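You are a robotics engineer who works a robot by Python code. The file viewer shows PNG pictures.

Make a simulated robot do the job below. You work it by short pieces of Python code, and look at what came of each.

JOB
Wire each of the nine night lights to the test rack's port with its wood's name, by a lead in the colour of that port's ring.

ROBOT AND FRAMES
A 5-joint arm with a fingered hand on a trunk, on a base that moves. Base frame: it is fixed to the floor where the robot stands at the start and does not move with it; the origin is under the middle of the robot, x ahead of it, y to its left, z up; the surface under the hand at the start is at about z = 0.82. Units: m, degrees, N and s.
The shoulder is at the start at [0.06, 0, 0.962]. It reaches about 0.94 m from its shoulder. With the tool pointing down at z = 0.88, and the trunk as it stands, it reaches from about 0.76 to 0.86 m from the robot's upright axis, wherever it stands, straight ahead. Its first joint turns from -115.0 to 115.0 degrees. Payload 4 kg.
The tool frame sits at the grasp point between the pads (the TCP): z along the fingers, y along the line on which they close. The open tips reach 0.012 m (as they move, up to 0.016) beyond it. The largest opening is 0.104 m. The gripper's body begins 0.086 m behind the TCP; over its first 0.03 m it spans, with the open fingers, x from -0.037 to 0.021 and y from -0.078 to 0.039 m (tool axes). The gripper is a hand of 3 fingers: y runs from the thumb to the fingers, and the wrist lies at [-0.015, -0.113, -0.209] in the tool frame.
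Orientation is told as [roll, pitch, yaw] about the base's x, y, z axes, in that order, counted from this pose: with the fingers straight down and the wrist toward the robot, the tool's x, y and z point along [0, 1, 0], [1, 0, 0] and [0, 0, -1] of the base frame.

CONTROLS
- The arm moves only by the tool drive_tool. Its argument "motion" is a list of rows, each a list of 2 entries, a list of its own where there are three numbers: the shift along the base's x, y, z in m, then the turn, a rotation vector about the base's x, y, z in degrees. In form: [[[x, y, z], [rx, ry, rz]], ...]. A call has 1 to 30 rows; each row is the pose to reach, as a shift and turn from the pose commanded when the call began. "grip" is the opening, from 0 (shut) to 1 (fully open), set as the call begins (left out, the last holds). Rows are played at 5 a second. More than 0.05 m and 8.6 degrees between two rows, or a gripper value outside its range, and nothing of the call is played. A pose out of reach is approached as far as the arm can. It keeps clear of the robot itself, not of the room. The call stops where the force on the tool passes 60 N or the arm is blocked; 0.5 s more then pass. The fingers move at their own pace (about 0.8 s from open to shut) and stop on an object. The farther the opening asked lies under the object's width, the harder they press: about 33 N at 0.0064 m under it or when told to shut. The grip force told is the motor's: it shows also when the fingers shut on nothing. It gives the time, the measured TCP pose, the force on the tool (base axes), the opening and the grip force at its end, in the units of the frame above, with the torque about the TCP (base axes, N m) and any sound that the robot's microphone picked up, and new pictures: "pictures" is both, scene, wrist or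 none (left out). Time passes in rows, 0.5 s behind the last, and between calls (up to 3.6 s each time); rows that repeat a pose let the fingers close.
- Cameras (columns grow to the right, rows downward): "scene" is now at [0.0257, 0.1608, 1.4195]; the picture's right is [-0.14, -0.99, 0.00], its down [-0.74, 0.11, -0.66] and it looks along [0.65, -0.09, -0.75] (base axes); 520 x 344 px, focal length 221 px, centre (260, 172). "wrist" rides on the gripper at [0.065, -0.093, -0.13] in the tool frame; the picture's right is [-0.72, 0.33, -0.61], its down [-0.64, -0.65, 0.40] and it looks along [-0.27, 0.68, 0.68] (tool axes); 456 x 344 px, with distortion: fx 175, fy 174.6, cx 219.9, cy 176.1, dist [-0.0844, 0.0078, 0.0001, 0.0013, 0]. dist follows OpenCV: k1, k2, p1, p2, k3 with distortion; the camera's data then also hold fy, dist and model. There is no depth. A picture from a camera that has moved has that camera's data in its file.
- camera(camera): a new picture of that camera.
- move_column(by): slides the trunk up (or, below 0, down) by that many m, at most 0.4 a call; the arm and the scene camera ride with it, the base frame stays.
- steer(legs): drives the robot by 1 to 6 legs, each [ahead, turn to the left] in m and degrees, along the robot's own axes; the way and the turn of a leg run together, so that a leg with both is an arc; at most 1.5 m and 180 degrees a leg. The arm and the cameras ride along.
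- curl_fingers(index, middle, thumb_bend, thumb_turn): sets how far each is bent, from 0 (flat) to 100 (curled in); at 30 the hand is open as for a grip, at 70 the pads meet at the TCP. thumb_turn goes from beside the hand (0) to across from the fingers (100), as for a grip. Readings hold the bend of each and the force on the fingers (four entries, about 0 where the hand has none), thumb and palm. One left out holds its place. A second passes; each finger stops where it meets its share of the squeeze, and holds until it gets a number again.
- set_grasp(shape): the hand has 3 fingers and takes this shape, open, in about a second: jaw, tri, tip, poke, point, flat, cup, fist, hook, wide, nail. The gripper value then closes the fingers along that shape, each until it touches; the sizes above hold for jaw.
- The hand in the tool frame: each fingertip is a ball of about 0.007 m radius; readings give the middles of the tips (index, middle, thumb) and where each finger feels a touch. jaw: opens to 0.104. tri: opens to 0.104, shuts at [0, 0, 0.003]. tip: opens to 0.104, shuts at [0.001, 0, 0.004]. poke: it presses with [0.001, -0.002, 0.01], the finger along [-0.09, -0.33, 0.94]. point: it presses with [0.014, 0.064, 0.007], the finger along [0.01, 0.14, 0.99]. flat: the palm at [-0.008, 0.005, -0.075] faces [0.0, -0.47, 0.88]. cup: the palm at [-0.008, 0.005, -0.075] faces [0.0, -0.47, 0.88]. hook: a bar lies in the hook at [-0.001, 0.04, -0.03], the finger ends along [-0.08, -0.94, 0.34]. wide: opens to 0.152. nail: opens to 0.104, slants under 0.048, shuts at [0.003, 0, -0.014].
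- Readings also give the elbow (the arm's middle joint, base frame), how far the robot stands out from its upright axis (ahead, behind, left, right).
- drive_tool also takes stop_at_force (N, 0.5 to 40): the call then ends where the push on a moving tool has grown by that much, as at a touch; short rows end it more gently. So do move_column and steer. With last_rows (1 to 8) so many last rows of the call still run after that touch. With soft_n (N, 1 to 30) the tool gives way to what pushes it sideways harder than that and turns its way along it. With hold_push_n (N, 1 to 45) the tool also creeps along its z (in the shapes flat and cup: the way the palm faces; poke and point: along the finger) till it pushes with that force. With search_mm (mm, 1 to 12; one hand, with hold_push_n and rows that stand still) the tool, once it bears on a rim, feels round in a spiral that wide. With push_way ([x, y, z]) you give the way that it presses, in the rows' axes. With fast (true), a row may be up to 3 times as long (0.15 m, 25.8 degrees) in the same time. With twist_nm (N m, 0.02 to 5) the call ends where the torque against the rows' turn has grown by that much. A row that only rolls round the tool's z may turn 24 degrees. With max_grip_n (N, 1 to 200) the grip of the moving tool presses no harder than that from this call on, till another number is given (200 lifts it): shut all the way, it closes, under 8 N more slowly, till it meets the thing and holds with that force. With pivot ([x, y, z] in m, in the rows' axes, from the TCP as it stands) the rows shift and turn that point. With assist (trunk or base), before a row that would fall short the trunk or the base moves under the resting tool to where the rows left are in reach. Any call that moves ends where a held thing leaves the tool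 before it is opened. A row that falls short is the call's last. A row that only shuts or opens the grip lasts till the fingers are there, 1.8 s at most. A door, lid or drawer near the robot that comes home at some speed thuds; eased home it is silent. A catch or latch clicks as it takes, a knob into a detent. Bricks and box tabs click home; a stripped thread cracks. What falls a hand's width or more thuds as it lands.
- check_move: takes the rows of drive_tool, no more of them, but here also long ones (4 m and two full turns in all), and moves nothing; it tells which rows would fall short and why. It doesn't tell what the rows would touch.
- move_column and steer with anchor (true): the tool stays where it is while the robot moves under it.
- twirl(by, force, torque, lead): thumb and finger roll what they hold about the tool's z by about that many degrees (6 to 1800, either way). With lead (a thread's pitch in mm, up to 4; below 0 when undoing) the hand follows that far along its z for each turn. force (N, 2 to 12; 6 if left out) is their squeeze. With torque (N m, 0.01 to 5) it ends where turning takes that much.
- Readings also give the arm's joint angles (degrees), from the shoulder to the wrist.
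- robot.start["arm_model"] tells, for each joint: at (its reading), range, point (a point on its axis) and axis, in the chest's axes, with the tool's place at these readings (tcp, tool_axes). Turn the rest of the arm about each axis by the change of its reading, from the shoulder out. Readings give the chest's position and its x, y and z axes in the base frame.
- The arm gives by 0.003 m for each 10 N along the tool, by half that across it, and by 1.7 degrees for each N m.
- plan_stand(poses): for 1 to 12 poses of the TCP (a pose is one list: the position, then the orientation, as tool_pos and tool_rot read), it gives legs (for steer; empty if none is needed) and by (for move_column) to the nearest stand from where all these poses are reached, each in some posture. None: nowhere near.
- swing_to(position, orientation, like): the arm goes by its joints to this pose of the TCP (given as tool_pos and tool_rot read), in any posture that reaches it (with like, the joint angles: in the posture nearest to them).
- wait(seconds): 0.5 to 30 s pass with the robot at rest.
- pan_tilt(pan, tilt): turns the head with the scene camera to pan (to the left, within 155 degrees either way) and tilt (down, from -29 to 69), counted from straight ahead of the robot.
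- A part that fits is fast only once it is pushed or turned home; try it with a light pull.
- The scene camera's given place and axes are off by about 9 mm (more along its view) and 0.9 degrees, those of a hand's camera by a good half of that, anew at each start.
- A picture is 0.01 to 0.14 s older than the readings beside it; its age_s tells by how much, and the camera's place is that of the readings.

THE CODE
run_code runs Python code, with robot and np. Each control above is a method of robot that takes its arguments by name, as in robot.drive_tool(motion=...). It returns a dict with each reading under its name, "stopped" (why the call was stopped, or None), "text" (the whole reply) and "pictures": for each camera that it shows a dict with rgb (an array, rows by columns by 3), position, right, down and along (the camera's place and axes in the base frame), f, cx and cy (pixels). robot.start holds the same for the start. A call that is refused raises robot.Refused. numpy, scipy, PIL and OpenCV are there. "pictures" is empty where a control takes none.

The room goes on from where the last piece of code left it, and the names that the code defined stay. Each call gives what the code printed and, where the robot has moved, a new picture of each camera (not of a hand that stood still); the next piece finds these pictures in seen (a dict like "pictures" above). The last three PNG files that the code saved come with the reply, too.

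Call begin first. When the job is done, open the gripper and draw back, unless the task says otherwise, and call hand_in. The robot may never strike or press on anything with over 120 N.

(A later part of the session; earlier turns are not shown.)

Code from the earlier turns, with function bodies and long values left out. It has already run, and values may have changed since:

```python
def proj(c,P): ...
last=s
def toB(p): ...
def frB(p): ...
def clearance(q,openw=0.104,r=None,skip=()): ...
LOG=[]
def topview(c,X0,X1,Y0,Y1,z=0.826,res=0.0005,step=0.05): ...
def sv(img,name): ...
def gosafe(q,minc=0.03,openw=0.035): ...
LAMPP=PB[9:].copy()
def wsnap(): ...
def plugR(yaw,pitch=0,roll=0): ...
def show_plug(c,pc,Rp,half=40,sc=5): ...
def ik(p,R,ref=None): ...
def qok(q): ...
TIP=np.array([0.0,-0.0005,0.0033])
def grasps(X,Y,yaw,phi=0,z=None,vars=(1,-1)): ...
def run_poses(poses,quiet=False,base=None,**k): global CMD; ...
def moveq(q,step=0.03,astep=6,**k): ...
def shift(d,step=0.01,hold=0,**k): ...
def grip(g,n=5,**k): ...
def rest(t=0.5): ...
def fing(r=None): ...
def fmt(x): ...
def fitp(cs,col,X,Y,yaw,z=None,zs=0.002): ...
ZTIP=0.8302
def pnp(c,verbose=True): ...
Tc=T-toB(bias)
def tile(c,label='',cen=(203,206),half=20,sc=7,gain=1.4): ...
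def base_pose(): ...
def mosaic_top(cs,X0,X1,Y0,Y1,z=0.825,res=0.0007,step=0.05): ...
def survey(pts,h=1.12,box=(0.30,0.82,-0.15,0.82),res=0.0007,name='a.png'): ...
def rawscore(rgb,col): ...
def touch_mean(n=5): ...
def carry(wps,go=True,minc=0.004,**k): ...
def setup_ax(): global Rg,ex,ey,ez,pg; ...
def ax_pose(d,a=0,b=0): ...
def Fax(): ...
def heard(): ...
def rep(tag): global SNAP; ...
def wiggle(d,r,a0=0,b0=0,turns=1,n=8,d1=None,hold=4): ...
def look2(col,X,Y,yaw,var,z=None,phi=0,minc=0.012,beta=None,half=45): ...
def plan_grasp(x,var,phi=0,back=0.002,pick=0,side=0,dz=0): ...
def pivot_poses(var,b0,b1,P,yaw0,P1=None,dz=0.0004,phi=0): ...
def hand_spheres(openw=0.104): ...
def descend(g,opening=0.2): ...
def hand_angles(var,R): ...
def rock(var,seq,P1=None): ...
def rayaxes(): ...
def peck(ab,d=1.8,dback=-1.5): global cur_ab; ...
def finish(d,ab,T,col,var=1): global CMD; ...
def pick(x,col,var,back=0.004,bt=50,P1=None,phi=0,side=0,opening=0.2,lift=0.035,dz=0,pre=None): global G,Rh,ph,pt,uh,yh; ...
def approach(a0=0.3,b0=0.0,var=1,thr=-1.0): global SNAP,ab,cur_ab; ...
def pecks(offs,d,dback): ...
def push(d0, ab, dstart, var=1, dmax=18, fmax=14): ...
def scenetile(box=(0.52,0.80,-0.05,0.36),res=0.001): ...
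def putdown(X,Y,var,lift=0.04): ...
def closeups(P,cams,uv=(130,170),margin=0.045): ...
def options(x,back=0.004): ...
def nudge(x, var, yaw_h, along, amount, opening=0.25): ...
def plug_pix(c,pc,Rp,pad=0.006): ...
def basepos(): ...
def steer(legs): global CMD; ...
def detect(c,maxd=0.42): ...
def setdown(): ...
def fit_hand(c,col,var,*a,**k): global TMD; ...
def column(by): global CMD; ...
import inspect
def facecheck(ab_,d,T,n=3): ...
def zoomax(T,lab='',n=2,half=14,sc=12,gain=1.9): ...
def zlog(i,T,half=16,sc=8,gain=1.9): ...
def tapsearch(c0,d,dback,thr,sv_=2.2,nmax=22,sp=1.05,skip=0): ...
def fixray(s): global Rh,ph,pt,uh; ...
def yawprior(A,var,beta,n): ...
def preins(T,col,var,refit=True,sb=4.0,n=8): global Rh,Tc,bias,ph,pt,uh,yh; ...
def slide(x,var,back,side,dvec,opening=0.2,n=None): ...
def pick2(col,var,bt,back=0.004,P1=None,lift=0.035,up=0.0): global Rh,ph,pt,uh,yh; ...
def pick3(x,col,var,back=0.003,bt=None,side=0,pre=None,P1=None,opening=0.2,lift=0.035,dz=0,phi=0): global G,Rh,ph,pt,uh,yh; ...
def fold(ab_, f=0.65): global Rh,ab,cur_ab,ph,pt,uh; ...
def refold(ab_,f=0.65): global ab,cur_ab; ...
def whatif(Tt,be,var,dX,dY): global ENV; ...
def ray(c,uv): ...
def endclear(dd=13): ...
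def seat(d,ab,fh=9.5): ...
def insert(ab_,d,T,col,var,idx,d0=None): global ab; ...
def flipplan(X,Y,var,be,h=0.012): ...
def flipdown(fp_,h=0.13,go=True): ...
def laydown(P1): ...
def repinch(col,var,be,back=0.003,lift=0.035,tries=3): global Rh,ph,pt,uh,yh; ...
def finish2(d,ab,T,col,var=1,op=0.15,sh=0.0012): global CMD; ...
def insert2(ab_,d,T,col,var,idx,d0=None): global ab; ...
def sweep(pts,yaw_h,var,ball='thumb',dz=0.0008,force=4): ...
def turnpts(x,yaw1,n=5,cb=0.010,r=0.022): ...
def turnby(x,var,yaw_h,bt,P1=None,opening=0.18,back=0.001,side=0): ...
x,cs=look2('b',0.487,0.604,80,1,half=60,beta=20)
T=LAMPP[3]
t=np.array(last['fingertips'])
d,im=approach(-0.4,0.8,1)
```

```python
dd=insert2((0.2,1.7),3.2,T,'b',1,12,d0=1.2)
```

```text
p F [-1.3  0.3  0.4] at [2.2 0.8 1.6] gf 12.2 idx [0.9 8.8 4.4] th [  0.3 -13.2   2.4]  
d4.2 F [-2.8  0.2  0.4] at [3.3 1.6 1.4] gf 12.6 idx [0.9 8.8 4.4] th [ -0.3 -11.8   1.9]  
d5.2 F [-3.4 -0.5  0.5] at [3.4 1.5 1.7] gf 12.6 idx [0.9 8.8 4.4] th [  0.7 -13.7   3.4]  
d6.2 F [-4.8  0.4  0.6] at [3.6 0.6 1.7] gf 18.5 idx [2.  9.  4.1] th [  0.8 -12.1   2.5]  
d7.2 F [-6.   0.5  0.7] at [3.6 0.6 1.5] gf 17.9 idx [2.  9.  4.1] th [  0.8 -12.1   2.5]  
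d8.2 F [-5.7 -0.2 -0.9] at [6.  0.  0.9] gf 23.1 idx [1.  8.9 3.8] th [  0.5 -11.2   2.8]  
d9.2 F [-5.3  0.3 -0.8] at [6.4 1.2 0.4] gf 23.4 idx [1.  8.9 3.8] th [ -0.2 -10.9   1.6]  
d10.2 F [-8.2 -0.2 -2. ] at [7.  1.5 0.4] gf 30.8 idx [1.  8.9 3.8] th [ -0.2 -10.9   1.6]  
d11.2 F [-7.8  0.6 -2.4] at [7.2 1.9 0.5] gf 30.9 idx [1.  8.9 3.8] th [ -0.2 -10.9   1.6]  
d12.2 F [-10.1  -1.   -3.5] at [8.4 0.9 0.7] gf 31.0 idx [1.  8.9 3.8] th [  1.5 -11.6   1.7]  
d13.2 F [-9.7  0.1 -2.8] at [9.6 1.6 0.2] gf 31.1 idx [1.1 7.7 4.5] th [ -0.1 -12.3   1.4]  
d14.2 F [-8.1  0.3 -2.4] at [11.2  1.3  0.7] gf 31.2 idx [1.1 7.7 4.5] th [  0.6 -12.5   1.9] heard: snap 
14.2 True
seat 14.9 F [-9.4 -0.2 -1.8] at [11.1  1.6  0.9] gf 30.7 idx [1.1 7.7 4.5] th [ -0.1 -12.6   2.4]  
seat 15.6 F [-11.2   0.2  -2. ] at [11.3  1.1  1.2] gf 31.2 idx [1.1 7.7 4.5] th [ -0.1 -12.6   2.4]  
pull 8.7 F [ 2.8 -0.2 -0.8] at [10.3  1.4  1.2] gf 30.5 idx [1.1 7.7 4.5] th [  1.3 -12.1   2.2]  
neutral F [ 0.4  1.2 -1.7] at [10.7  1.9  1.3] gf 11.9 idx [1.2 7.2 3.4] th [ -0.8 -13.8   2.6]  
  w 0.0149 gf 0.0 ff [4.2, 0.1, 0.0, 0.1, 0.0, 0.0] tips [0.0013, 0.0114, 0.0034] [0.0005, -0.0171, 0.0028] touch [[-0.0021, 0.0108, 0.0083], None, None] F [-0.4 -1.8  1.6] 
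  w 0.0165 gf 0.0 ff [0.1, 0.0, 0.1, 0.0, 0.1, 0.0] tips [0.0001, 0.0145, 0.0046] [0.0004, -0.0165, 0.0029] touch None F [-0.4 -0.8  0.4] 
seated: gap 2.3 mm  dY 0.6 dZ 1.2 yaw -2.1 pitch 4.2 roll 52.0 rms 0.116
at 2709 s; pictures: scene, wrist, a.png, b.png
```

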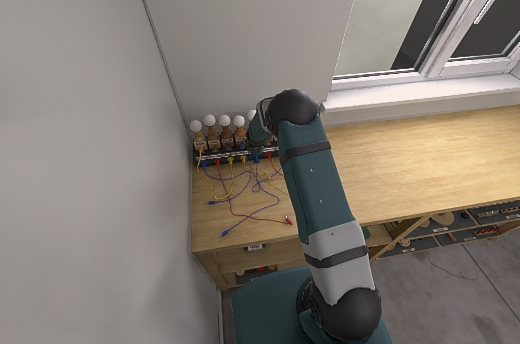

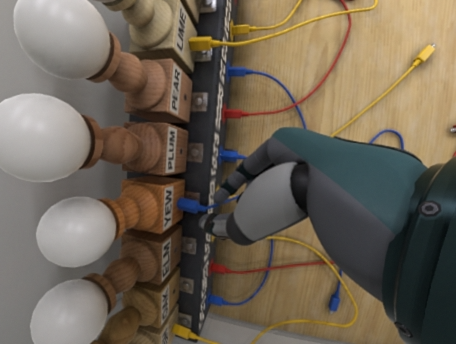

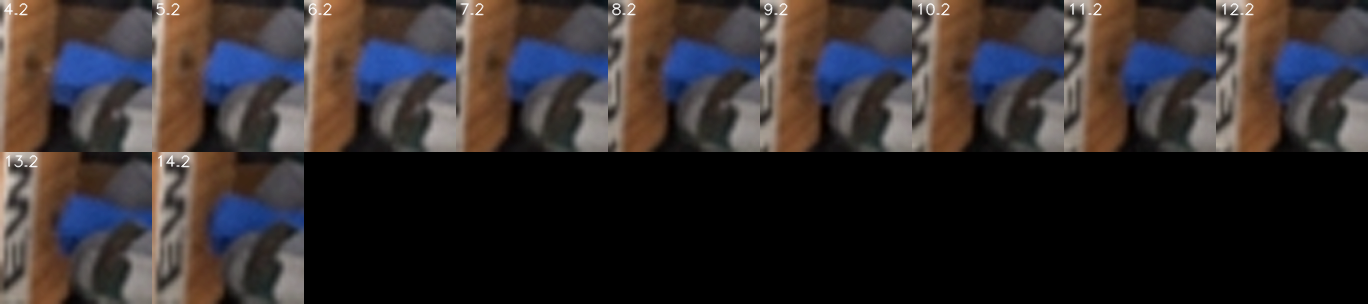

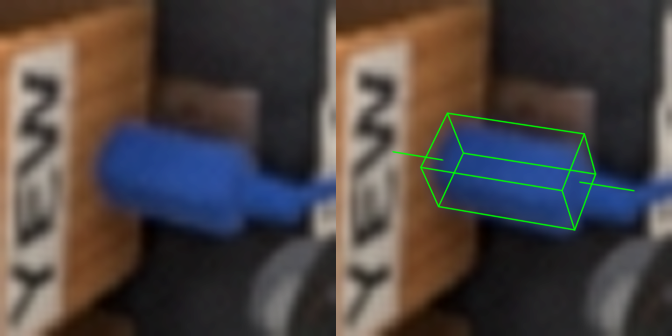

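```python
shift([-0.05,0,0.05],step=0.02,quiet=True)
cs=closeups([0.53,0.71,0.83],[[0.40,0.66,0.99],[0.52,0.62,1.02]],margin=0.04)
sv(np.hstack([tile(c,cen=tuple(proj(c,frB([0.54,0.70,0.835]))[0]),half=80,sc=4) for c in cs]),'a.png')
x,e=fitp(cs,'b',0.528,0.718,90,None);print(fmt(x),e);options(x)
sv(np.hstack([topview(c,0.44,0.70,0.56,0.80,res=0.0005) for c in cs]),'b.png');print([toB(np.array(c['position'])).round(3) for c in cs])
```

```text
0.5264 0.7189 0.8273 yaw 91.8 pitch -3.8 roll -2.3 0.22533742920443461
-8 [(1, 24, np.True_), (-1, -22, False)]
0 [(1, 20, np.True_), (-1, -28, False)]
8 [(1, 16, np.True_), (-1, -32, False)]
[array([0.403, 0.657, 0.988]), array([0.514, 0.645, 1.043])]
at 2717 s; pictures: scene, wrist, a.png, b.png
```

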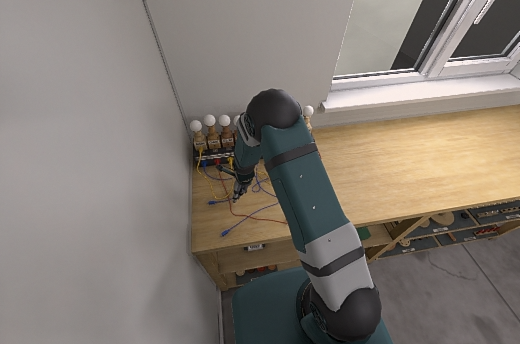

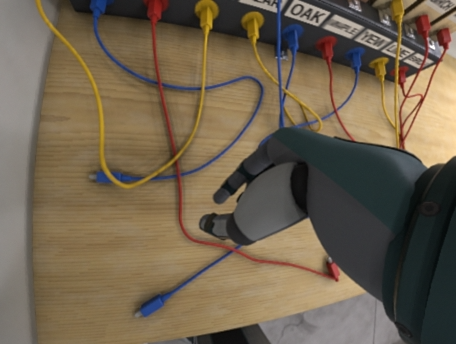

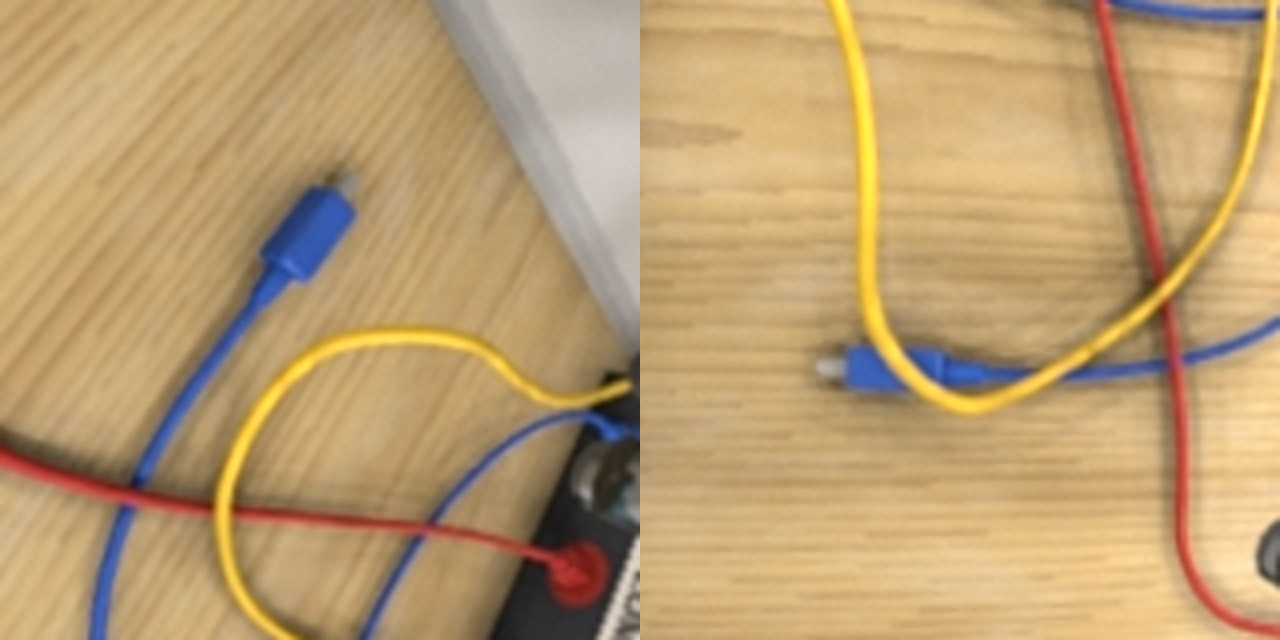

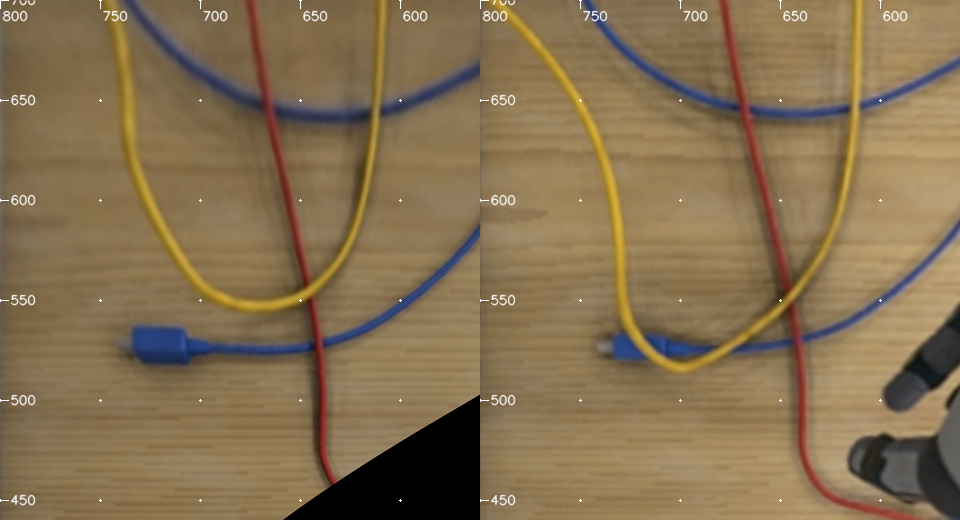

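```python
x,cs=look2('r',0.385,0.405,22,-1,half=60,beta=10) if False else (None,None)
cs=closeups([0.385,0.405,0.83],[[0.33,0.36,0.99],[0.42,0.47,0.99]],margin=0.04)
x,e=fitp(cs,'r',0.385,0.405,22,None);print(fmt(x),e);options(x)
sv(np.hstack([show_plug(c,frB(x[:3]),plugR(*x[3:]),70,4) for c in cs]),'a.png')
sv(mosaic_top(cs,0.30,0.62,0.2,0.62,res=0.0006),'b.png')
```

```text
0.3865 0.4065 0.8273 yaw 21.9 pitch 2.9 roll 1.6 0.22737424711782322
-8 []
0 []
8 []
at 2726 s; pictures: scene, wrist, a.png, b.png
```

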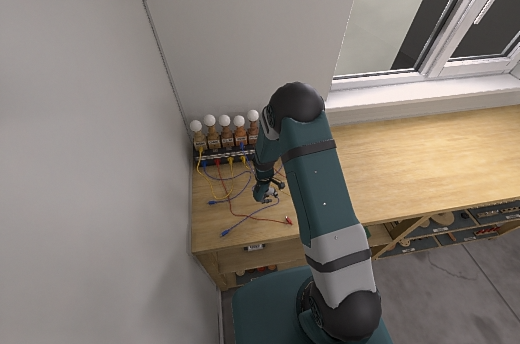

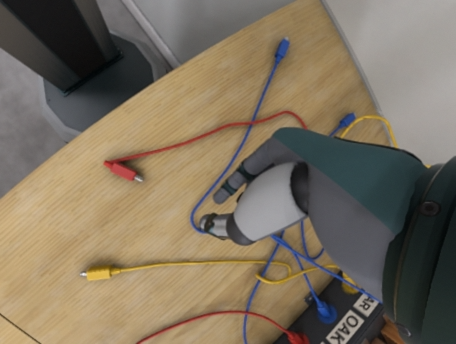

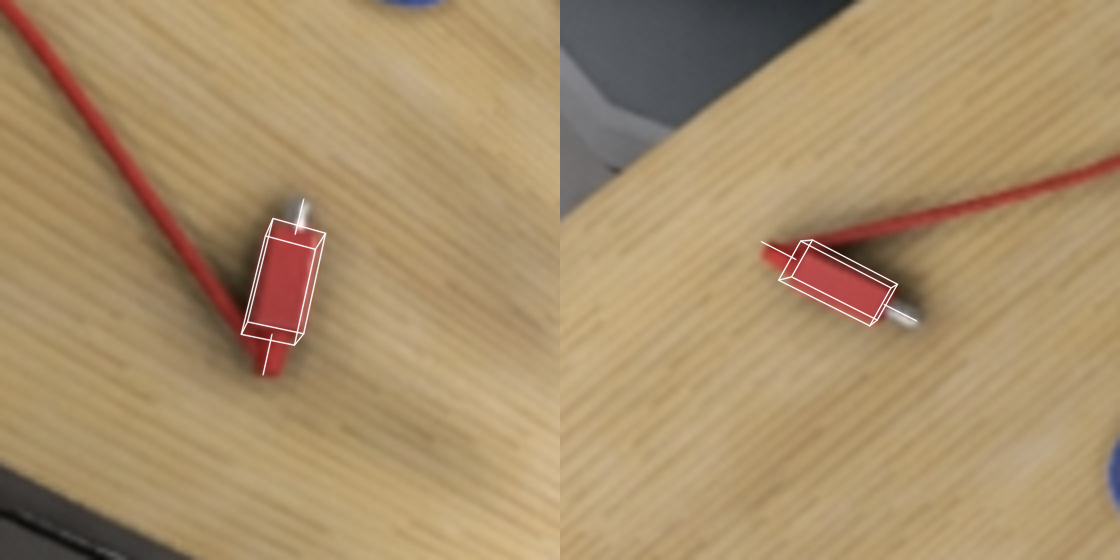

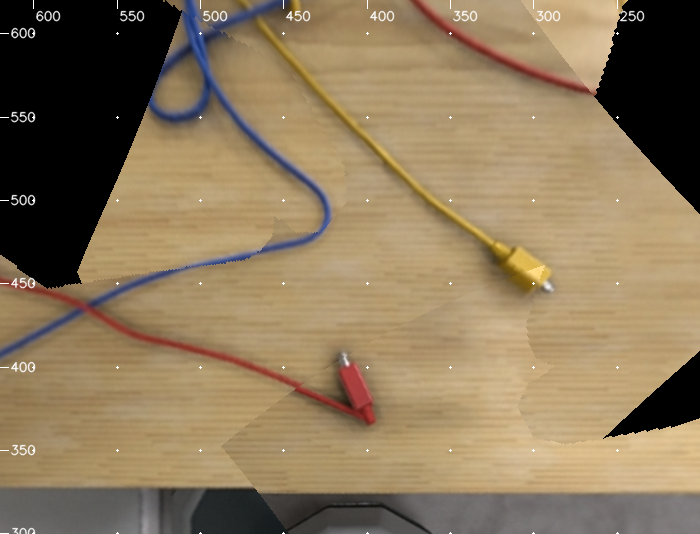

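```python
pts=turnpts(x,-68,n=9,cb=0.020,r=0.032);print(np.round(pts,3))
sweep(pts,-100,-1)
x,cs=look2('r',0.376,0.378,-65,-1,half=60,beta=5);options(x)
```

```text
[[0.391 0.427]
 [0.393 0.423]
 [0.397 0.418]
 [0.4   0.412]
 [0.402 0.405]
 [0.402 0.398]
 [0.402 0.392]
 [0.4   0.385]
 [0.396 0.379]
 [0.392 0.374]]
beta -4
{'table': 0.002, 'left': 0.291, 'back': 0.455, 'rack': 0.288, 'lamps': 0.321, 'sill': 0.503}
tips z 0.8296
0.3794 0.3774 0.8295 yaw -76.0 pitch 1.3 roll 1.2 rms 0.076
-8 [(1, -24, np.True_), (-1, 15, np.True_)]
0 [(1, -21, np.True_), (-1, 19, np.True_)]
8 [(1, -17, np.True_), (-1, 22, np.True_)]
at 2746 s; pictures: scene, wrist, a.png
```

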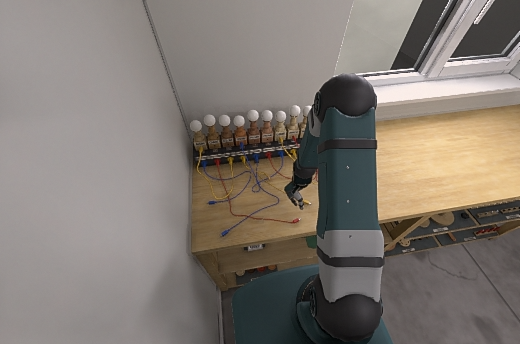

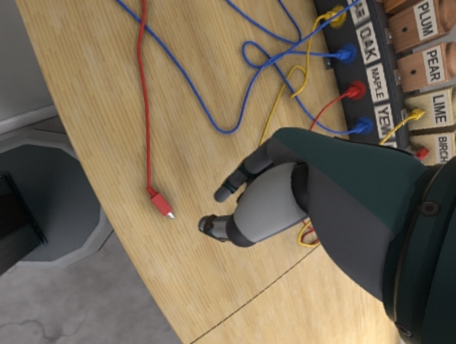

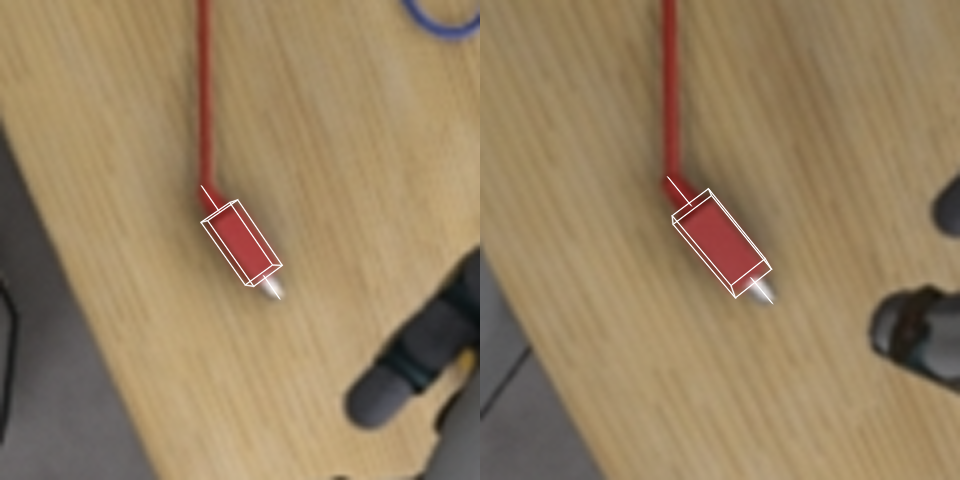

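```python
pp,yw=pivot_poses(-1,19,48,frB([x[0],x[1]+0.003,ZTIP]),-76,P1=frB([0.435,0.385,ZTIP]));print([ik(*o)[2].round(0) for o in pp])
if all(qok(ik(*o)) for o in pp):
    im=pick3(x,'r',-1,back=0.003,bt=47,P1=(0.435,0.385),up=0.0002);sv(im,'b.png')
```

```text
[np.float64(142.0), np.float64(142.0), np.float64(141.0), np.float64(141.0), np.float64(140.0), np.float64(139.0), np.float64(138.0), np.float64(138.0), np.float64(137.0)]
grasp beta 18.5 [  9.7  57.5 142.7 -61.  -29.1] {'table': 0.001, 'left': 0.311, 'back': 0.491, 'rack': 0.324, 'lamps': 0.358, 'sill': 0.538}
t 2752.7 pos [0.4718, 0.2585, 0.8329] rot [-18.5, -0.1, -2.6] F [0.2, 0.5, 0.4] w 0.0209 gf 0.0 q [  9.7  57.6 142.4 -60.9 -29. ] stopped stopped in row 9: the force on the tool changed by as much as was asked; the commanded pose now lies on the row's line, as far along as the tool got
tips at [0.3787 0.3805 0.8293] target 0.3787 0.3803
  w 0.0209 gf 0.0 ff [0.0, 0.1, 0.1, 0.0, 0.2, 0.0] tips [-0.0004, 0.0168, 0.0037] [-0.0003, -0.0185, 0.0029] touch None F [0.  0.5 0.4] 
  w 0.0209 gf 0.0 ff [0.0, 0.0, 0.0, 0.0, 0.1, 0.0] tips [-0.0004, 0.0168, 0.0037] [-0.0003, -0.0185, 0.0029] touch None F [0.4 0.1 0.1] 
  w 0.0095 gf 5.0 ff [4.7, 0.0, 0.0, 0.0, 4.7, 0.0] tips [0.0007, 0.012, 0.0042] [0.0007, -0.0106, 0.003] touch [[0.001, 0.0078, 0.004], None, [-0.0003, -0.0052, 0.0029]] F [ 0.1 -0.4  0.1] 
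yaw -49.9 {'table': 0.001, 'left': 0.304, 'back': 0.454, 'rack': 0.287, 'lamps': 0.321, 'sill': 0.52} [  4.8  67.7 136.5 -81.1 -60.7]
  w 0.0071 gf 4.5 ff [2.9, 0.0, 0.0, 0.1, 3.0, 0.1] tips [0.0005, 0.0101, 0.0036] [0.0011, -0.0086, 0.0034] touch [[0.0008, 0.0075, 0.0031], None, [0.001, -0.0053, 0.0033]] F [-0.4  0.7  1.3] 
touch mm [[1.4, 6.8, 2.9], [1.0, -4.8, 3.2]]
  w 0.0066 gf 11.4 ff [10.7, 0.1, 0.0, 0.0, 10.7, 0.0] tips [0.0009, 0.0091, 0.0026] [0.0006, -0.0082, 0.0034] touch [[0.0023, 0.007, 0.0032], None, [0.0008, -0.005, 0.0031]] F [ 0.4  0.7 -0.2] 
in hand: back 4.3 y 0.9 down 3.0 beta 40.6 yaw 0.2 roll -2.2 rms 0.072 pin tip [-17.8   1.   23.4]
plug [  0.4534   0.3655   0.8645 -49.647    6.3597]
at 2766 s; pictures: scene, wrist, b.png
```

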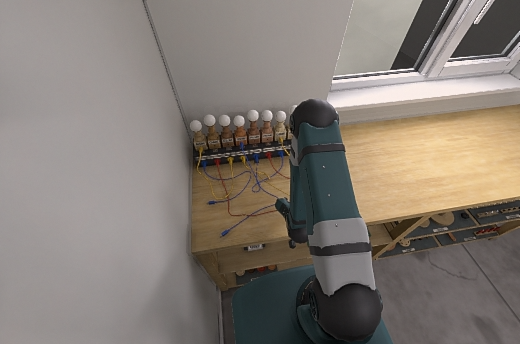

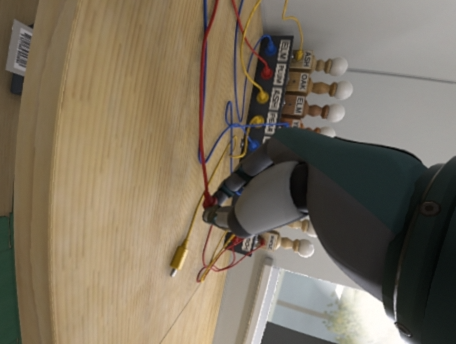

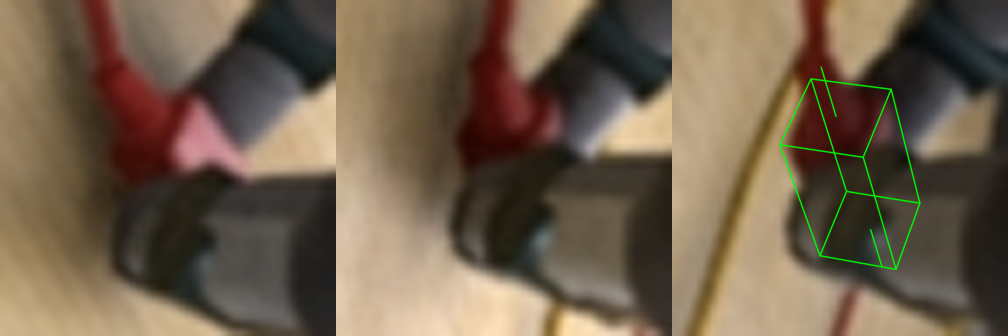

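```python
T=LAMPP[4]
W=[[0.52,0.39,0.96,-40,-3],[0.63,0.47,1.0,-12,0],[T[0]-0.06,T[1],0.945,0,0],[T[0]-0.03,T[1],T[2]+0.004,0,0]]
pl=carry(W,stop=2.3,quiet=True,minc=0.002);print(last['stopped']);fing();rest()
im=preins(T,'r',-1);sv(np.hstack([tile(LOG[-1],cen=(200,205),half=34,sc=8,gain=1.5),im]),'a.png');setup_ax();fold((2.0,0.0));endclear()
```

```text
34 rows; end q [  -6.7   56.7   83.9    7.6 -108.3] {'table': 0.042, 'left': 0.228, 'back': 0.185, 'rack': 0.024, 'lamps': 0.051, 'sill': 0.388}
None
  w 0.0074 gf 11.7 ff [10.4, 0.1, 0.1, 0.0, 10.5, 0.0] tips [0.0009, 0.0087, 0.0023] [0.0026, -0.0076, 0.0023] touch [[0.0018, 0.0075, 0.0028], None, [0.0012, -0.0053, 0.0014]] F [ 0.3 -0.2 -0.5] 
touch mm [[0.9, 7.0, 3.1], [1.1, -5.1, 2.2]]
few features [(14, array([172.0005, 262.2621]))]
yaw prior -1.75
in hand: back 5.4 y 0.8 down 3.1 beta 42.3 yaw -1.6 roll -1.9 rms 0.077 pin tip [-17.9   0.2  24.7]
tip-target mm [-29.9  -2.6   4. ] axis [ 0.999 -0.048  0.002]
axis turned 2.8 deg
camera [0.634 0.454 1.039] gap to lamp front 119.7 index [0.7604 0.4976 0.9183] [0.7456 0.5137 0.9203] {'table': 90.5, 'left': 228.0, 'back': 141.2, 'rack': 6.5, 'lamps': 6.8, 'sill': 374.7}
at 2787 s; pictures: scene, wrist, a.png
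```

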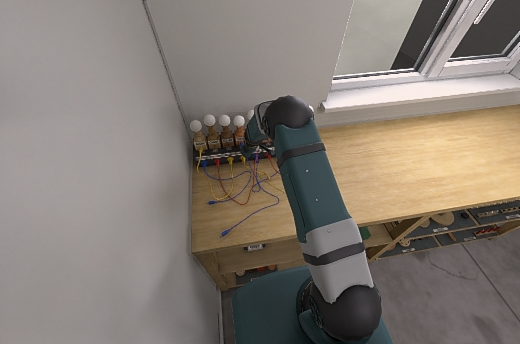

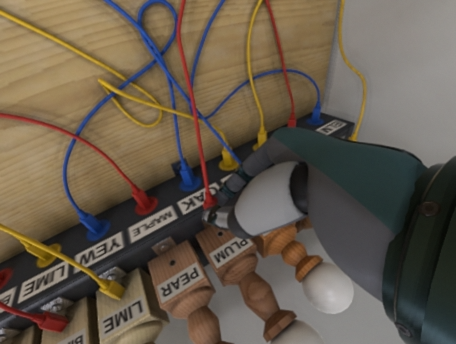

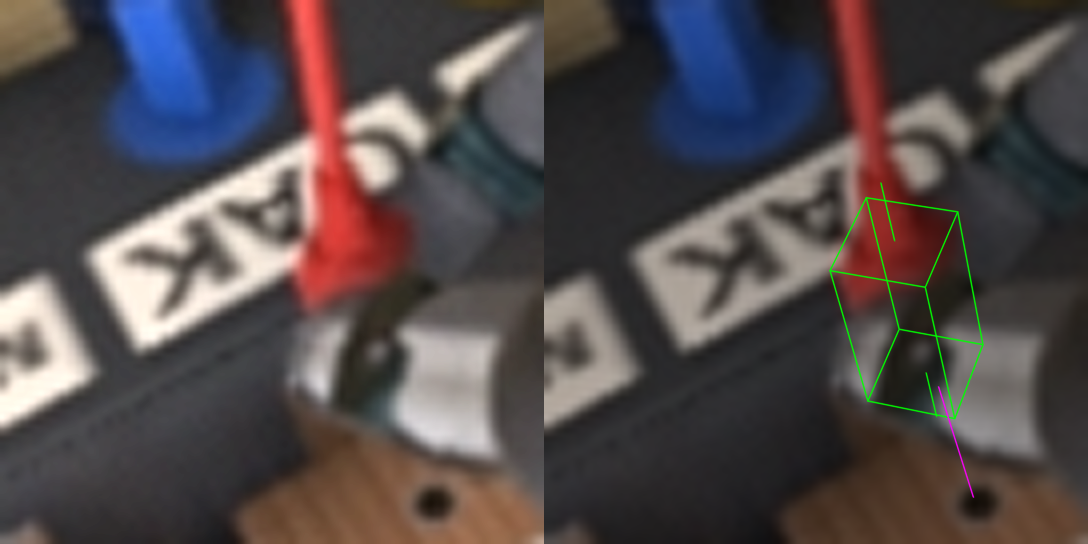

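```python
pl=carry([[Tc[0]-0.02,Tc[1],Tc[2]+0.001,0,0]],quiet=True,minc=0.001,stop=3)
d,im=approach(-0.3,-0.3,-1);sv(im,'a.png');print(d);fing()
F=pecks([(1.8,0),(-1.8,0),(0,1.8),(0,-1.8)],d+0.3,d-3)
```

```text
2 rows; end q [  -6.8   58.7   79.7   12.  -113.5] {'table': 0.091, 'left': 0.228, 'back': 0.174, 'rack': 0.015, 'lamps': 0.04, 'sill': 0.386}
d-3.0 F [-0.2  0.3 -0.5] at [-3.  -1.1 -0.6] gf 11.7 idx [0.6 8.7 4.3] th [ 0.9 -8.2  2.9]  
d-1.5 F [-0.1 -0.1  0.4] at [-1.  -0.7 -1.1] gf 11.9 idx [0.6 8.7 4.3] th [ 0.9 -8.2  2.9]  
d0.0 F [ 0.  -0.3 -0.1] at [-0.4 -0.4 -1.6] gf 12.2 idx [0.6 8.7 4.3] th [ 0.9 -8.2  2.9]  
d1.0 F [-0.  -0.2  0. ] at [ 1.1 -0.7 -1.6] gf 11.9 idx [0.6 8.7 4.3] th [ 0.9 -8.2  2.9]  
d2.0 F [-0.1  0.1 -0.1] at [ 1.6 -1.  -0.5] gf 12.0 idx [0.6 8.7 4.3] th [ 0.9 -8.2  2.9]  
d3.0 F [ 0.1 -0.3 -0. ] at [ 2.9 -1.7 -1. ] gf 12.4 idx [0.6 8.7 4.3] th [ 0.9 -8.2  2.9]  
d4.0 F [-0.9 -0.2 -0.4] at [ 3.  -1.3 -1.6] gf 11.5 idx [0.6 8.7 4.3] th [ 0.9 -8.2  2.9]  
d5.0 F [-2.2 -0.1 -0.5] at [ 3.7 -1.7 -1. ] gf 11.7 idx [0.6 8.7 4.3] th [ 0.9 -8.2  2.9]  
5
  w 0.0051 gf 11.7 ff [10.0, 0.1, 0.0, 0.0, 10.1, 0.0] tips [0.0006, 0.0087, 0.0043] [0.0009, -0.0082, 0.0029] touch [[0.0011, 0.0071, 0.003], None, [0.0008, -0.0046, 0.0026]] F [-1.9 -1.  -1.6] 
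peck (1.8, 0) F [-2.4 -0.5  0.2] at [ 4.8  0.2 -2. ] gf 12.0 idx [1.6 9.5 2.4] th [ 1.5 -9.   2.9]  
peck (-1.8, 0) F [-2.7  0.6 -0.1] at [ 4.7 -3.1 -0.9] gf 11.5 idx [1.6 9.5 2.4] th [ 1.1 -7.2  3.3]  
peck (0, 1.8) F [-2.2  0.3 -0.2] at [ 5.6 -2.5  1.2] gf 11.9 idx [1.2 7.7 3.1] th [ 1.1 -7.2  3.3]  
peck (0, -1.8) F [-2.2 -0.2  0.9] at [ 4.6 -1.5 -2.1] gf 11.9 idx [1.2 7.7 3.1] th [ 1.1 -7.2  3.3]
at 2809 s; pictures: scene, wrist, a.png
```

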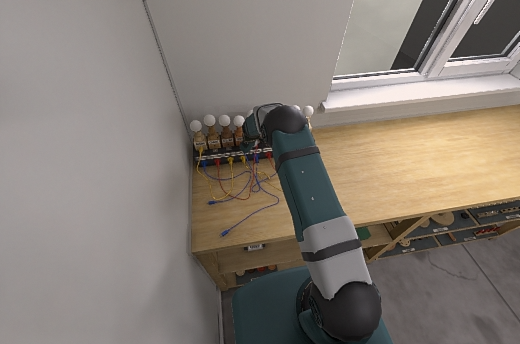

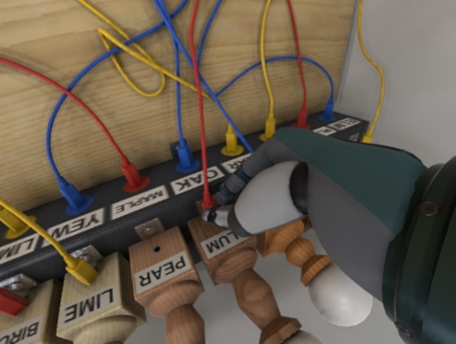

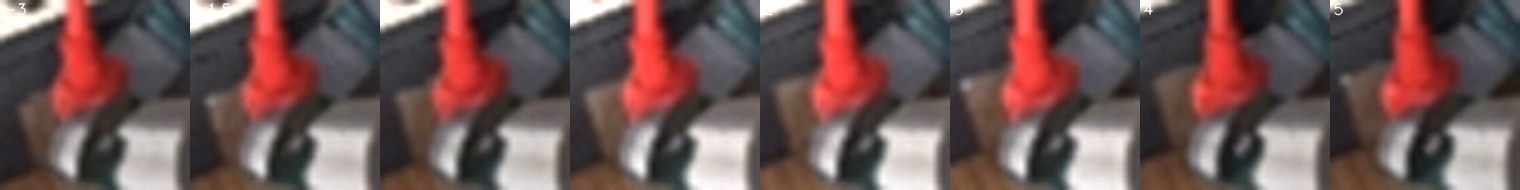

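```python
dd=insert2((-0.2,0.0),5.0,T,'r',-1,13,d0=2.6)
```

```text
p F [-2.1  0.2  0.3] at [ 4.8 -1.9 -0.9] gf 12.2 idx [1.2 7.7 3.1] th [ 1.1 -7.2  3.3]  
d6.0 F [-1.5  0.   0.4] at [ 5.2 -1.6 -0.7] gf 13.0 idx [0.3 8.7 2.9] th [ 1.8 -7.4  2.8]  
d7.0 F [-2.5  1.   0.3] at [ 6.  -1.4  0. ] gf 12.8 idx [0.3 8.7 2.9] th [ 1.8 -7.4  2.8]  
d8.0 F [-3.1  0.1  0. ] at [ 6.5 -1.5 -0.5] gf 18.6 idx [0.4 8.  3.4] th [ 1.8 -8.3  3.5]  
d9.0 F [-4.7  0.3  0.8] at [ 7.7 -0.7 -0.6] gf 18.2 idx [0.4 8.  3.4] th [ 1.8 -8.3  3.5]  
d10.0 F [-5.2  0.2  0.8] at [ 8.4 -1.2 -1.2] gf 23.7 idx [1.8 7.6 3.1] th [ 1.8 -6.4  2.9]  
d11.0 F [-5.3  0.3  0.6] at [ 9.1 -1.4 -0.5] gf 24.1 idx [2.4 8.8 3.3] th [ 2.1 -6.8  1.5]  
d12.0 F [-5.7  0.7  0.1] at [ 9.2 -1.  -0.9] gf 30.8 idx [0.8 7.1 2.7] th [ 2.1 -6.8  1.5]  
d13.0 F [-7.3 -0.1  0.9] at [10.4 -1.1 -1.4] gf 31.1 idx [0.8 7.1 2.7] th [ 0.8 -7.   1.7]  
d14.0 F [-7.8 -0.2  0.7] at [12.7 -1.4  0.4] gf 30.7 idx [0.8 7.1 2.7] th [ 0.8 -7.   1.7]  
d15.0 F [-6.1  0.4  0.3] at [13.5 -0.9 -0.3] gf 30.6 idx [0.8 7.1 2.7] th [ 0.8 -7.   1.7] heard: snap 
15.0 True
seat 15.7 F [-8.2  1.  -0.1] at [13.6 -0.8 -0.2] gf 31.5 idx [0.8 7.1 2.7] th [ 0.8 -7.   1.7]  
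seat 16.4 F [-7.6  0.7  0.2] at [13.6 -0.8 -0.2] gf 31.4 idx [0.8 7.1 2.7] th [ 0.8 -7.   1.7]  
seat 17.1 F [-10.2   0.9   0.6] at [14.5 -0.4  0.2] gf 31.1 idx [0.8 7.1 2.7] th [ 0.8 -7.   1.7]  
pull 11.2 F [ 2.2 -0.4 -0.2] at [13.2 -1.6 -1.3] gf 31.1 idx [0.8 7.1 2.7] th [-0.4 -7.3  1.8]  
neutral F [-0.9  0.9 -0.5] at [11.5 -1.3 -1.8] gf 11.9 idx [0.8 7.1 2.7] th [-1.7 -8.5  3.3]  
  w 0.0162 gf 0.1 ff [0.1, 0.0, 0.1, 0.0, 0.0, 0.1] tips [-0.0003, 0.0151, 0.0036] [0.0004, -0.0163, 0.0029] touch None F [ 0.2 -0.3 -0.3] 
  w 0.0162 gf 0.0 ff [0.1, 0.1, 0.0, 0.0, 0.0, 0.0] tips [-0.0003, 0.0151, 0.0036] [0.0004, -0.0163, 0.0029] touch None F [ 1.1 -0.4  0.8] 
few features [(14, array([147.7338, 240.1533]))]
few features [(14, array([147.7338, 240.1533]))]
seated: gap -3.2 mm  dY -0.5 dZ -0.3 yaw -0.3 pitch -1.1 roll -53.1 rms 0.134
at 2864 s; pictures: scene, wrist, a.png, b.png
```

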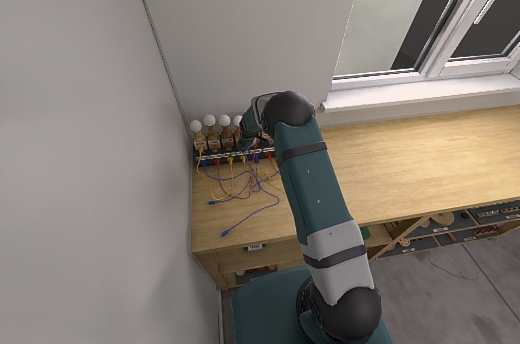

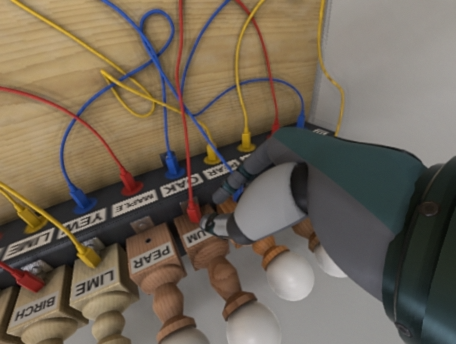

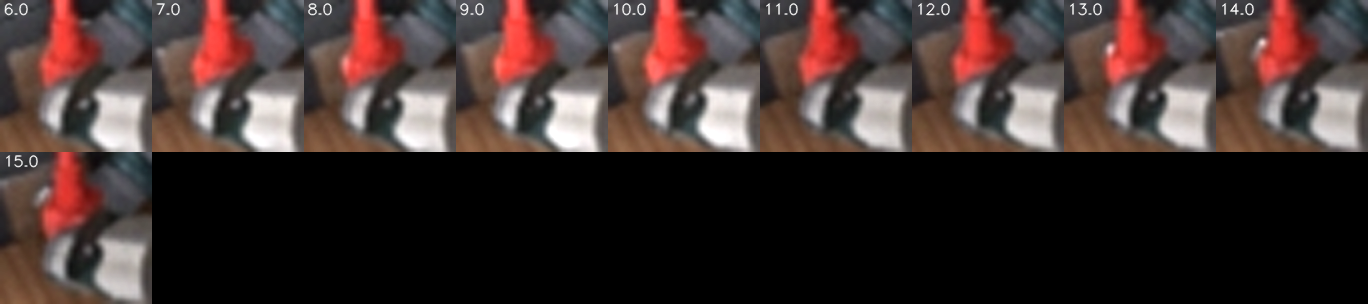

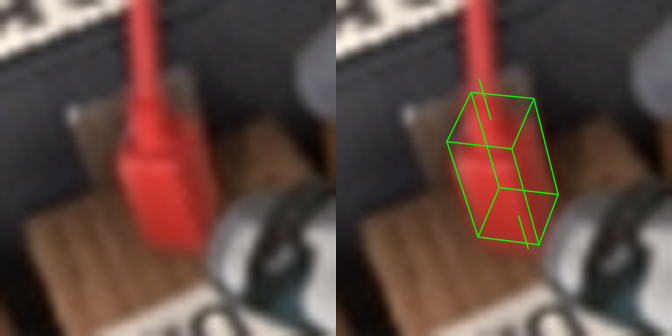

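```python
shift([-0.05,0,0.05],step=0.02,quiet=True)
cs=survey([(0.50,0.64),(0.52,0.40)],h=1.12,box=(0.30,0.80,0.15,0.82))
```

```text
at 2870 s; pictures: scene, wrist, a.png
```

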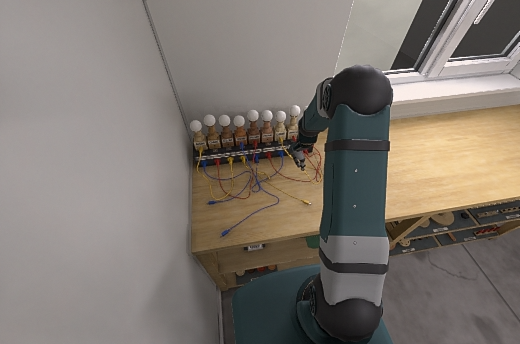

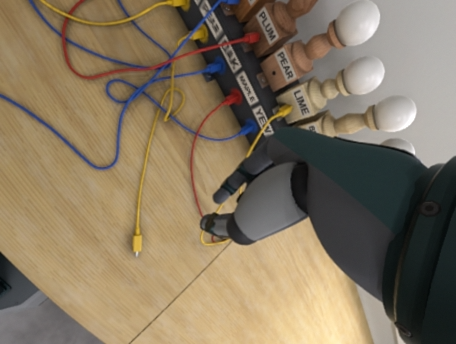

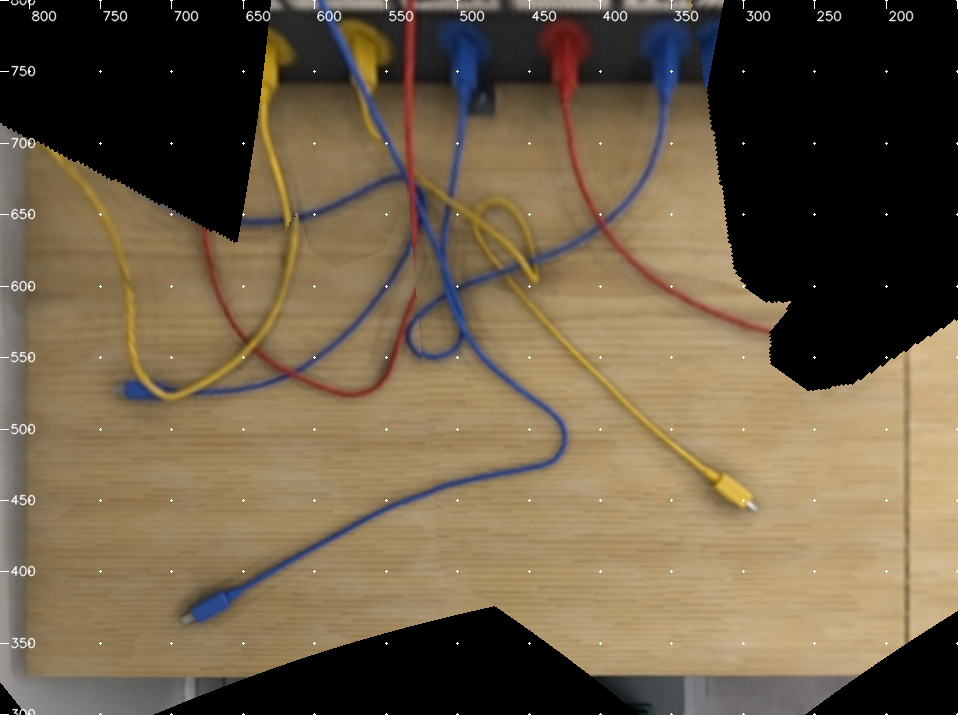

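```python
exec(inspect.getsource(pnp).replace("if len(ob)<2","if len(ob)<1"))
cs=closeups([0.527,0.719,0.83],[[0.40,0.64,0.96],[0.40,0.72,0.97]],margin=0.03)
x,e=fitp(cs,'b',0.527,0.719,91,0.8275);print(fmt(x),e);options(x)
sv(np.hstack([show_plug(c,frB(x[:3]),plugR(*x[3:]),50,5) for c in cs]),'a.png');print([toB(np.array(c['position'])).round(3) for c in cs])
```

```text
0.5284 0.7189 0.8242 yaw 88.2 pitch 0.1 roll -2.5 0.1031099522012607
-8 [(1, 28, np.True_), (-1, -26, False)]
0 [(1, 24, np.True_), (-1, -32, False)]
8 [(1, 19, np.True_), (-1, -38, False)]
[array([0.398, 0.645, 0.959]), array([0.419, 0.679, 0.971])]
at 2875 s; pictures: scene, wrist, a.png
```

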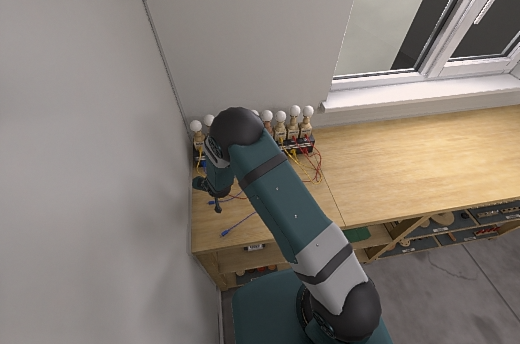

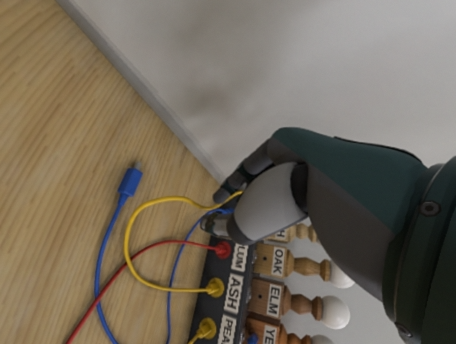

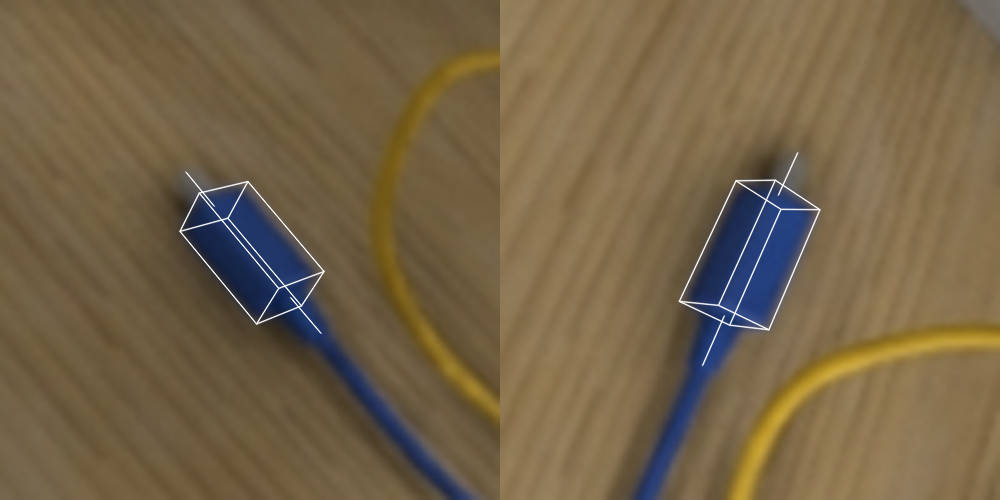

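```python
x[:2]=[0.526,0.7185];x[3]=np.radians(90)
g=plan_grasp(x,1,back=0.003)
qs=[ik(g['p']+frB([dx,0,h]),g['R']) for dx,h in ((-0.06,0.06),(-0.06,0.02),(-0.045,0.019),(-0.03,0.019),(-0.015,0.019),(0,0.019))]
print([round(min(clearance(q,0.024).values()),3) for q in qs])
gosafe(qs[0],minc=0.02,openw=0.024);grip(0.2,n=3,quiet=True)
moveq(qs[1],step=0.012,quiet=True)
for q in qs[2:]:
    moveq(q,step=0.006,quiet=True,stop_at_force=2.5)
    if last['stopped']: break
rest();fing();sv(tile(wsnap(),cen=(205,200),half=70,sc=4,gain=1.3),'a.png')
```

```text
grasp beta 21.8 [-25.5  60.8 108.6 -31.6  33.7] {'table': 0.002, 'left': 0.06, 'back': 0.34, 'rack': 0.172, 'lamps': 0.207, 'sill': 0.624}
[0.058, 0.023, 0.022, 0.022, 0.021, 0.021]
  w 0.021 gf 0.1 ff [0.0, 0.0, 0.0, 0.0, 0.0, 0.0] tips [0.0004, 0.0176, 0.0029] [-0.0013, -0.0193, 0.0022] touch None F [-0.3  0.3  0.5]
at 2885 s; pictures: scene, wrist, a.png
```

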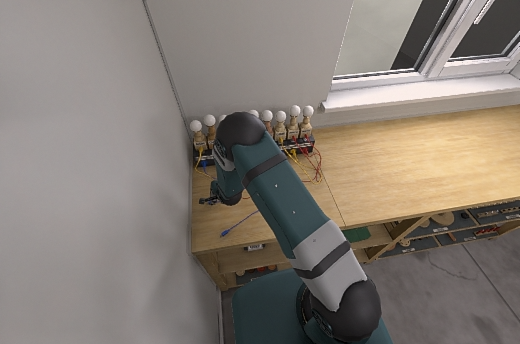

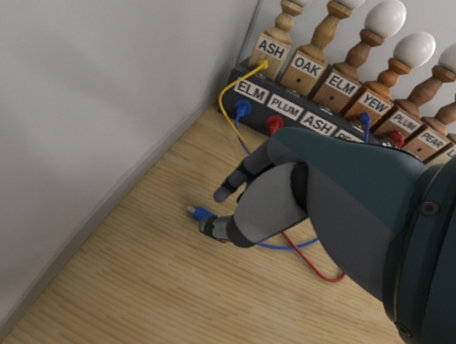

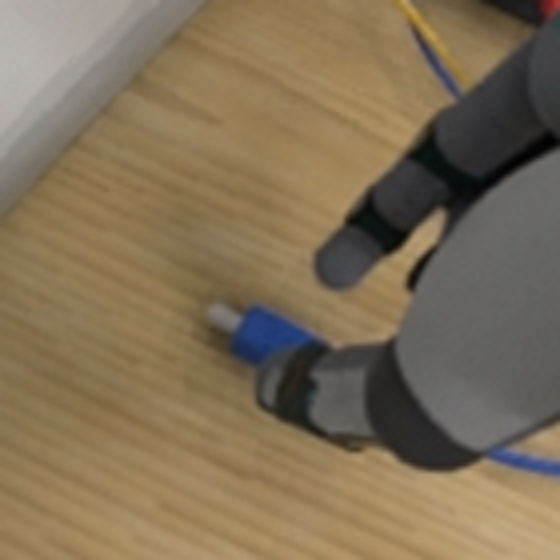

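```python
im=pick3(x,'b',1,back=0.003,bt=44,pre=(0.468,0.705),up=0.0002);sv(im,'b.png')
```

```text
grasp beta 21.8 [-25.5  60.8 108.6 -31.6  33.6] {'table': 0.002, 'left': 0.06, 'back': 0.34, 'rack': 0.172, 'lamps': 0.207, 'sill': 0.624}
t 2887.7 pos [0.7082, 0.5356, 0.8327] rot [21.5, 0.1, -16.5] F [0.6, -0.1, 1.6] w 0.021 gf 0.0 q [-25.3  61.  108.2 -31.2  33.4] stopped stopped in row 9: the force on the tool changed by as much as was asked; the commanded pose now lies on the row's line, as far along as the tool got
tips at [0.5269 0.7155 0.8295] target 0.526 0.7155
  w 0.021 gf 0.0 ff [0.0, 0.0, 0.1, 0.0, 0.4, 0.0] tips [0.0004, 0.0176, 0.0029] [-0.0001, -0.0184, 0.0037] touch [None, None, [-0.0067, -0.0214, 0.0122]] F [0.6 0.1 1.6] 
  w 0.021 gf 0.0 ff [0.0, 0.0, 0.1, 0.0, 0.0, 0.0] tips [0.0004, 0.0176, 0.0029] [-0.0003, -0.0178, 0.0027] touch None F [ 0.2 -0.5 -0.2] 
  w 0.0063 gf 5.1 ff [5.6, 0.1, 0.0, 0.0, 5.5, 0.1] tips [0.0011, 0.0122, 0.0043] [-0.0001, -0.0109, 0.0036] touch [[0.0011, 0.007, 0.0037], None, [0.0002, -0.0051, 0.0033]] F [0.  0.2 0.9] 
yaw 91.9 {'table': 0.002, 'left': 0.061, 'back': 0.347, 'rack': 0.18, 'lamps': 0.215, 'sill': 0.626} [-27.3  58.8 119.  -39.9  33.6]
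  w 0.0062 gf 4.5 ff [5.6, 0.0, 0.1, 0.1, 5.5, 0.0] tips [0.0011, 0.0122, 0.0043] [-0.0001, -0.0109, 0.0036] touch [[0.0011, 0.0069, 0.0037], None, [0.0, -0.0046, 0.003]] F [ 0.9 -0.8 -0.6] 
yaw 74.7 {'table': 0.002, 'left': 0.076, 'back': 0.399, 'rack': 0.232, 'lamps': 0.266, 'sill': 0.637} [-26.6  67.  121.4 -63.3  58.1]
  w 0.0062 gf 4.9 ff [6.1, 0.0, 0.0, 0.0, 5.8, 0.1] tips [0.0013, 0.0115, 0.0053] [-0.0001, -0.0109, 0.0036] touch [[0.0009, 0.0073, 0.0039], None, [-0.0002, -0.005, 0.0031]] F [ 0.  -0.1  2.4] 
touch mm [[2.0, 7.2, 3.9], [1.2, -5.0, 3.1]]
  w 0.0049 gf 12.0 ff [12.4, 0.1, 0.0, 0.0, 12.5, 0.1] tips [0.0026, 0.0119, 0.005] [0.0011, -0.0094, 0.003] touch [[0.002, 0.0076, 0.0039], None, [0.0011, -0.0047, 0.0031]] F [0.4 0.  0.4] 
in hand: back 5.7 y 0.9 down 2.7 beta 43.4 yaw 5.8 roll 0.7 rms 0.090 pin tip [19.9 -1.4 24.9]
plug [ 0.4749  0.7335  0.8636 80.484   0.6222]
at 2902 s; pictures: scene, wrist, b.png
```

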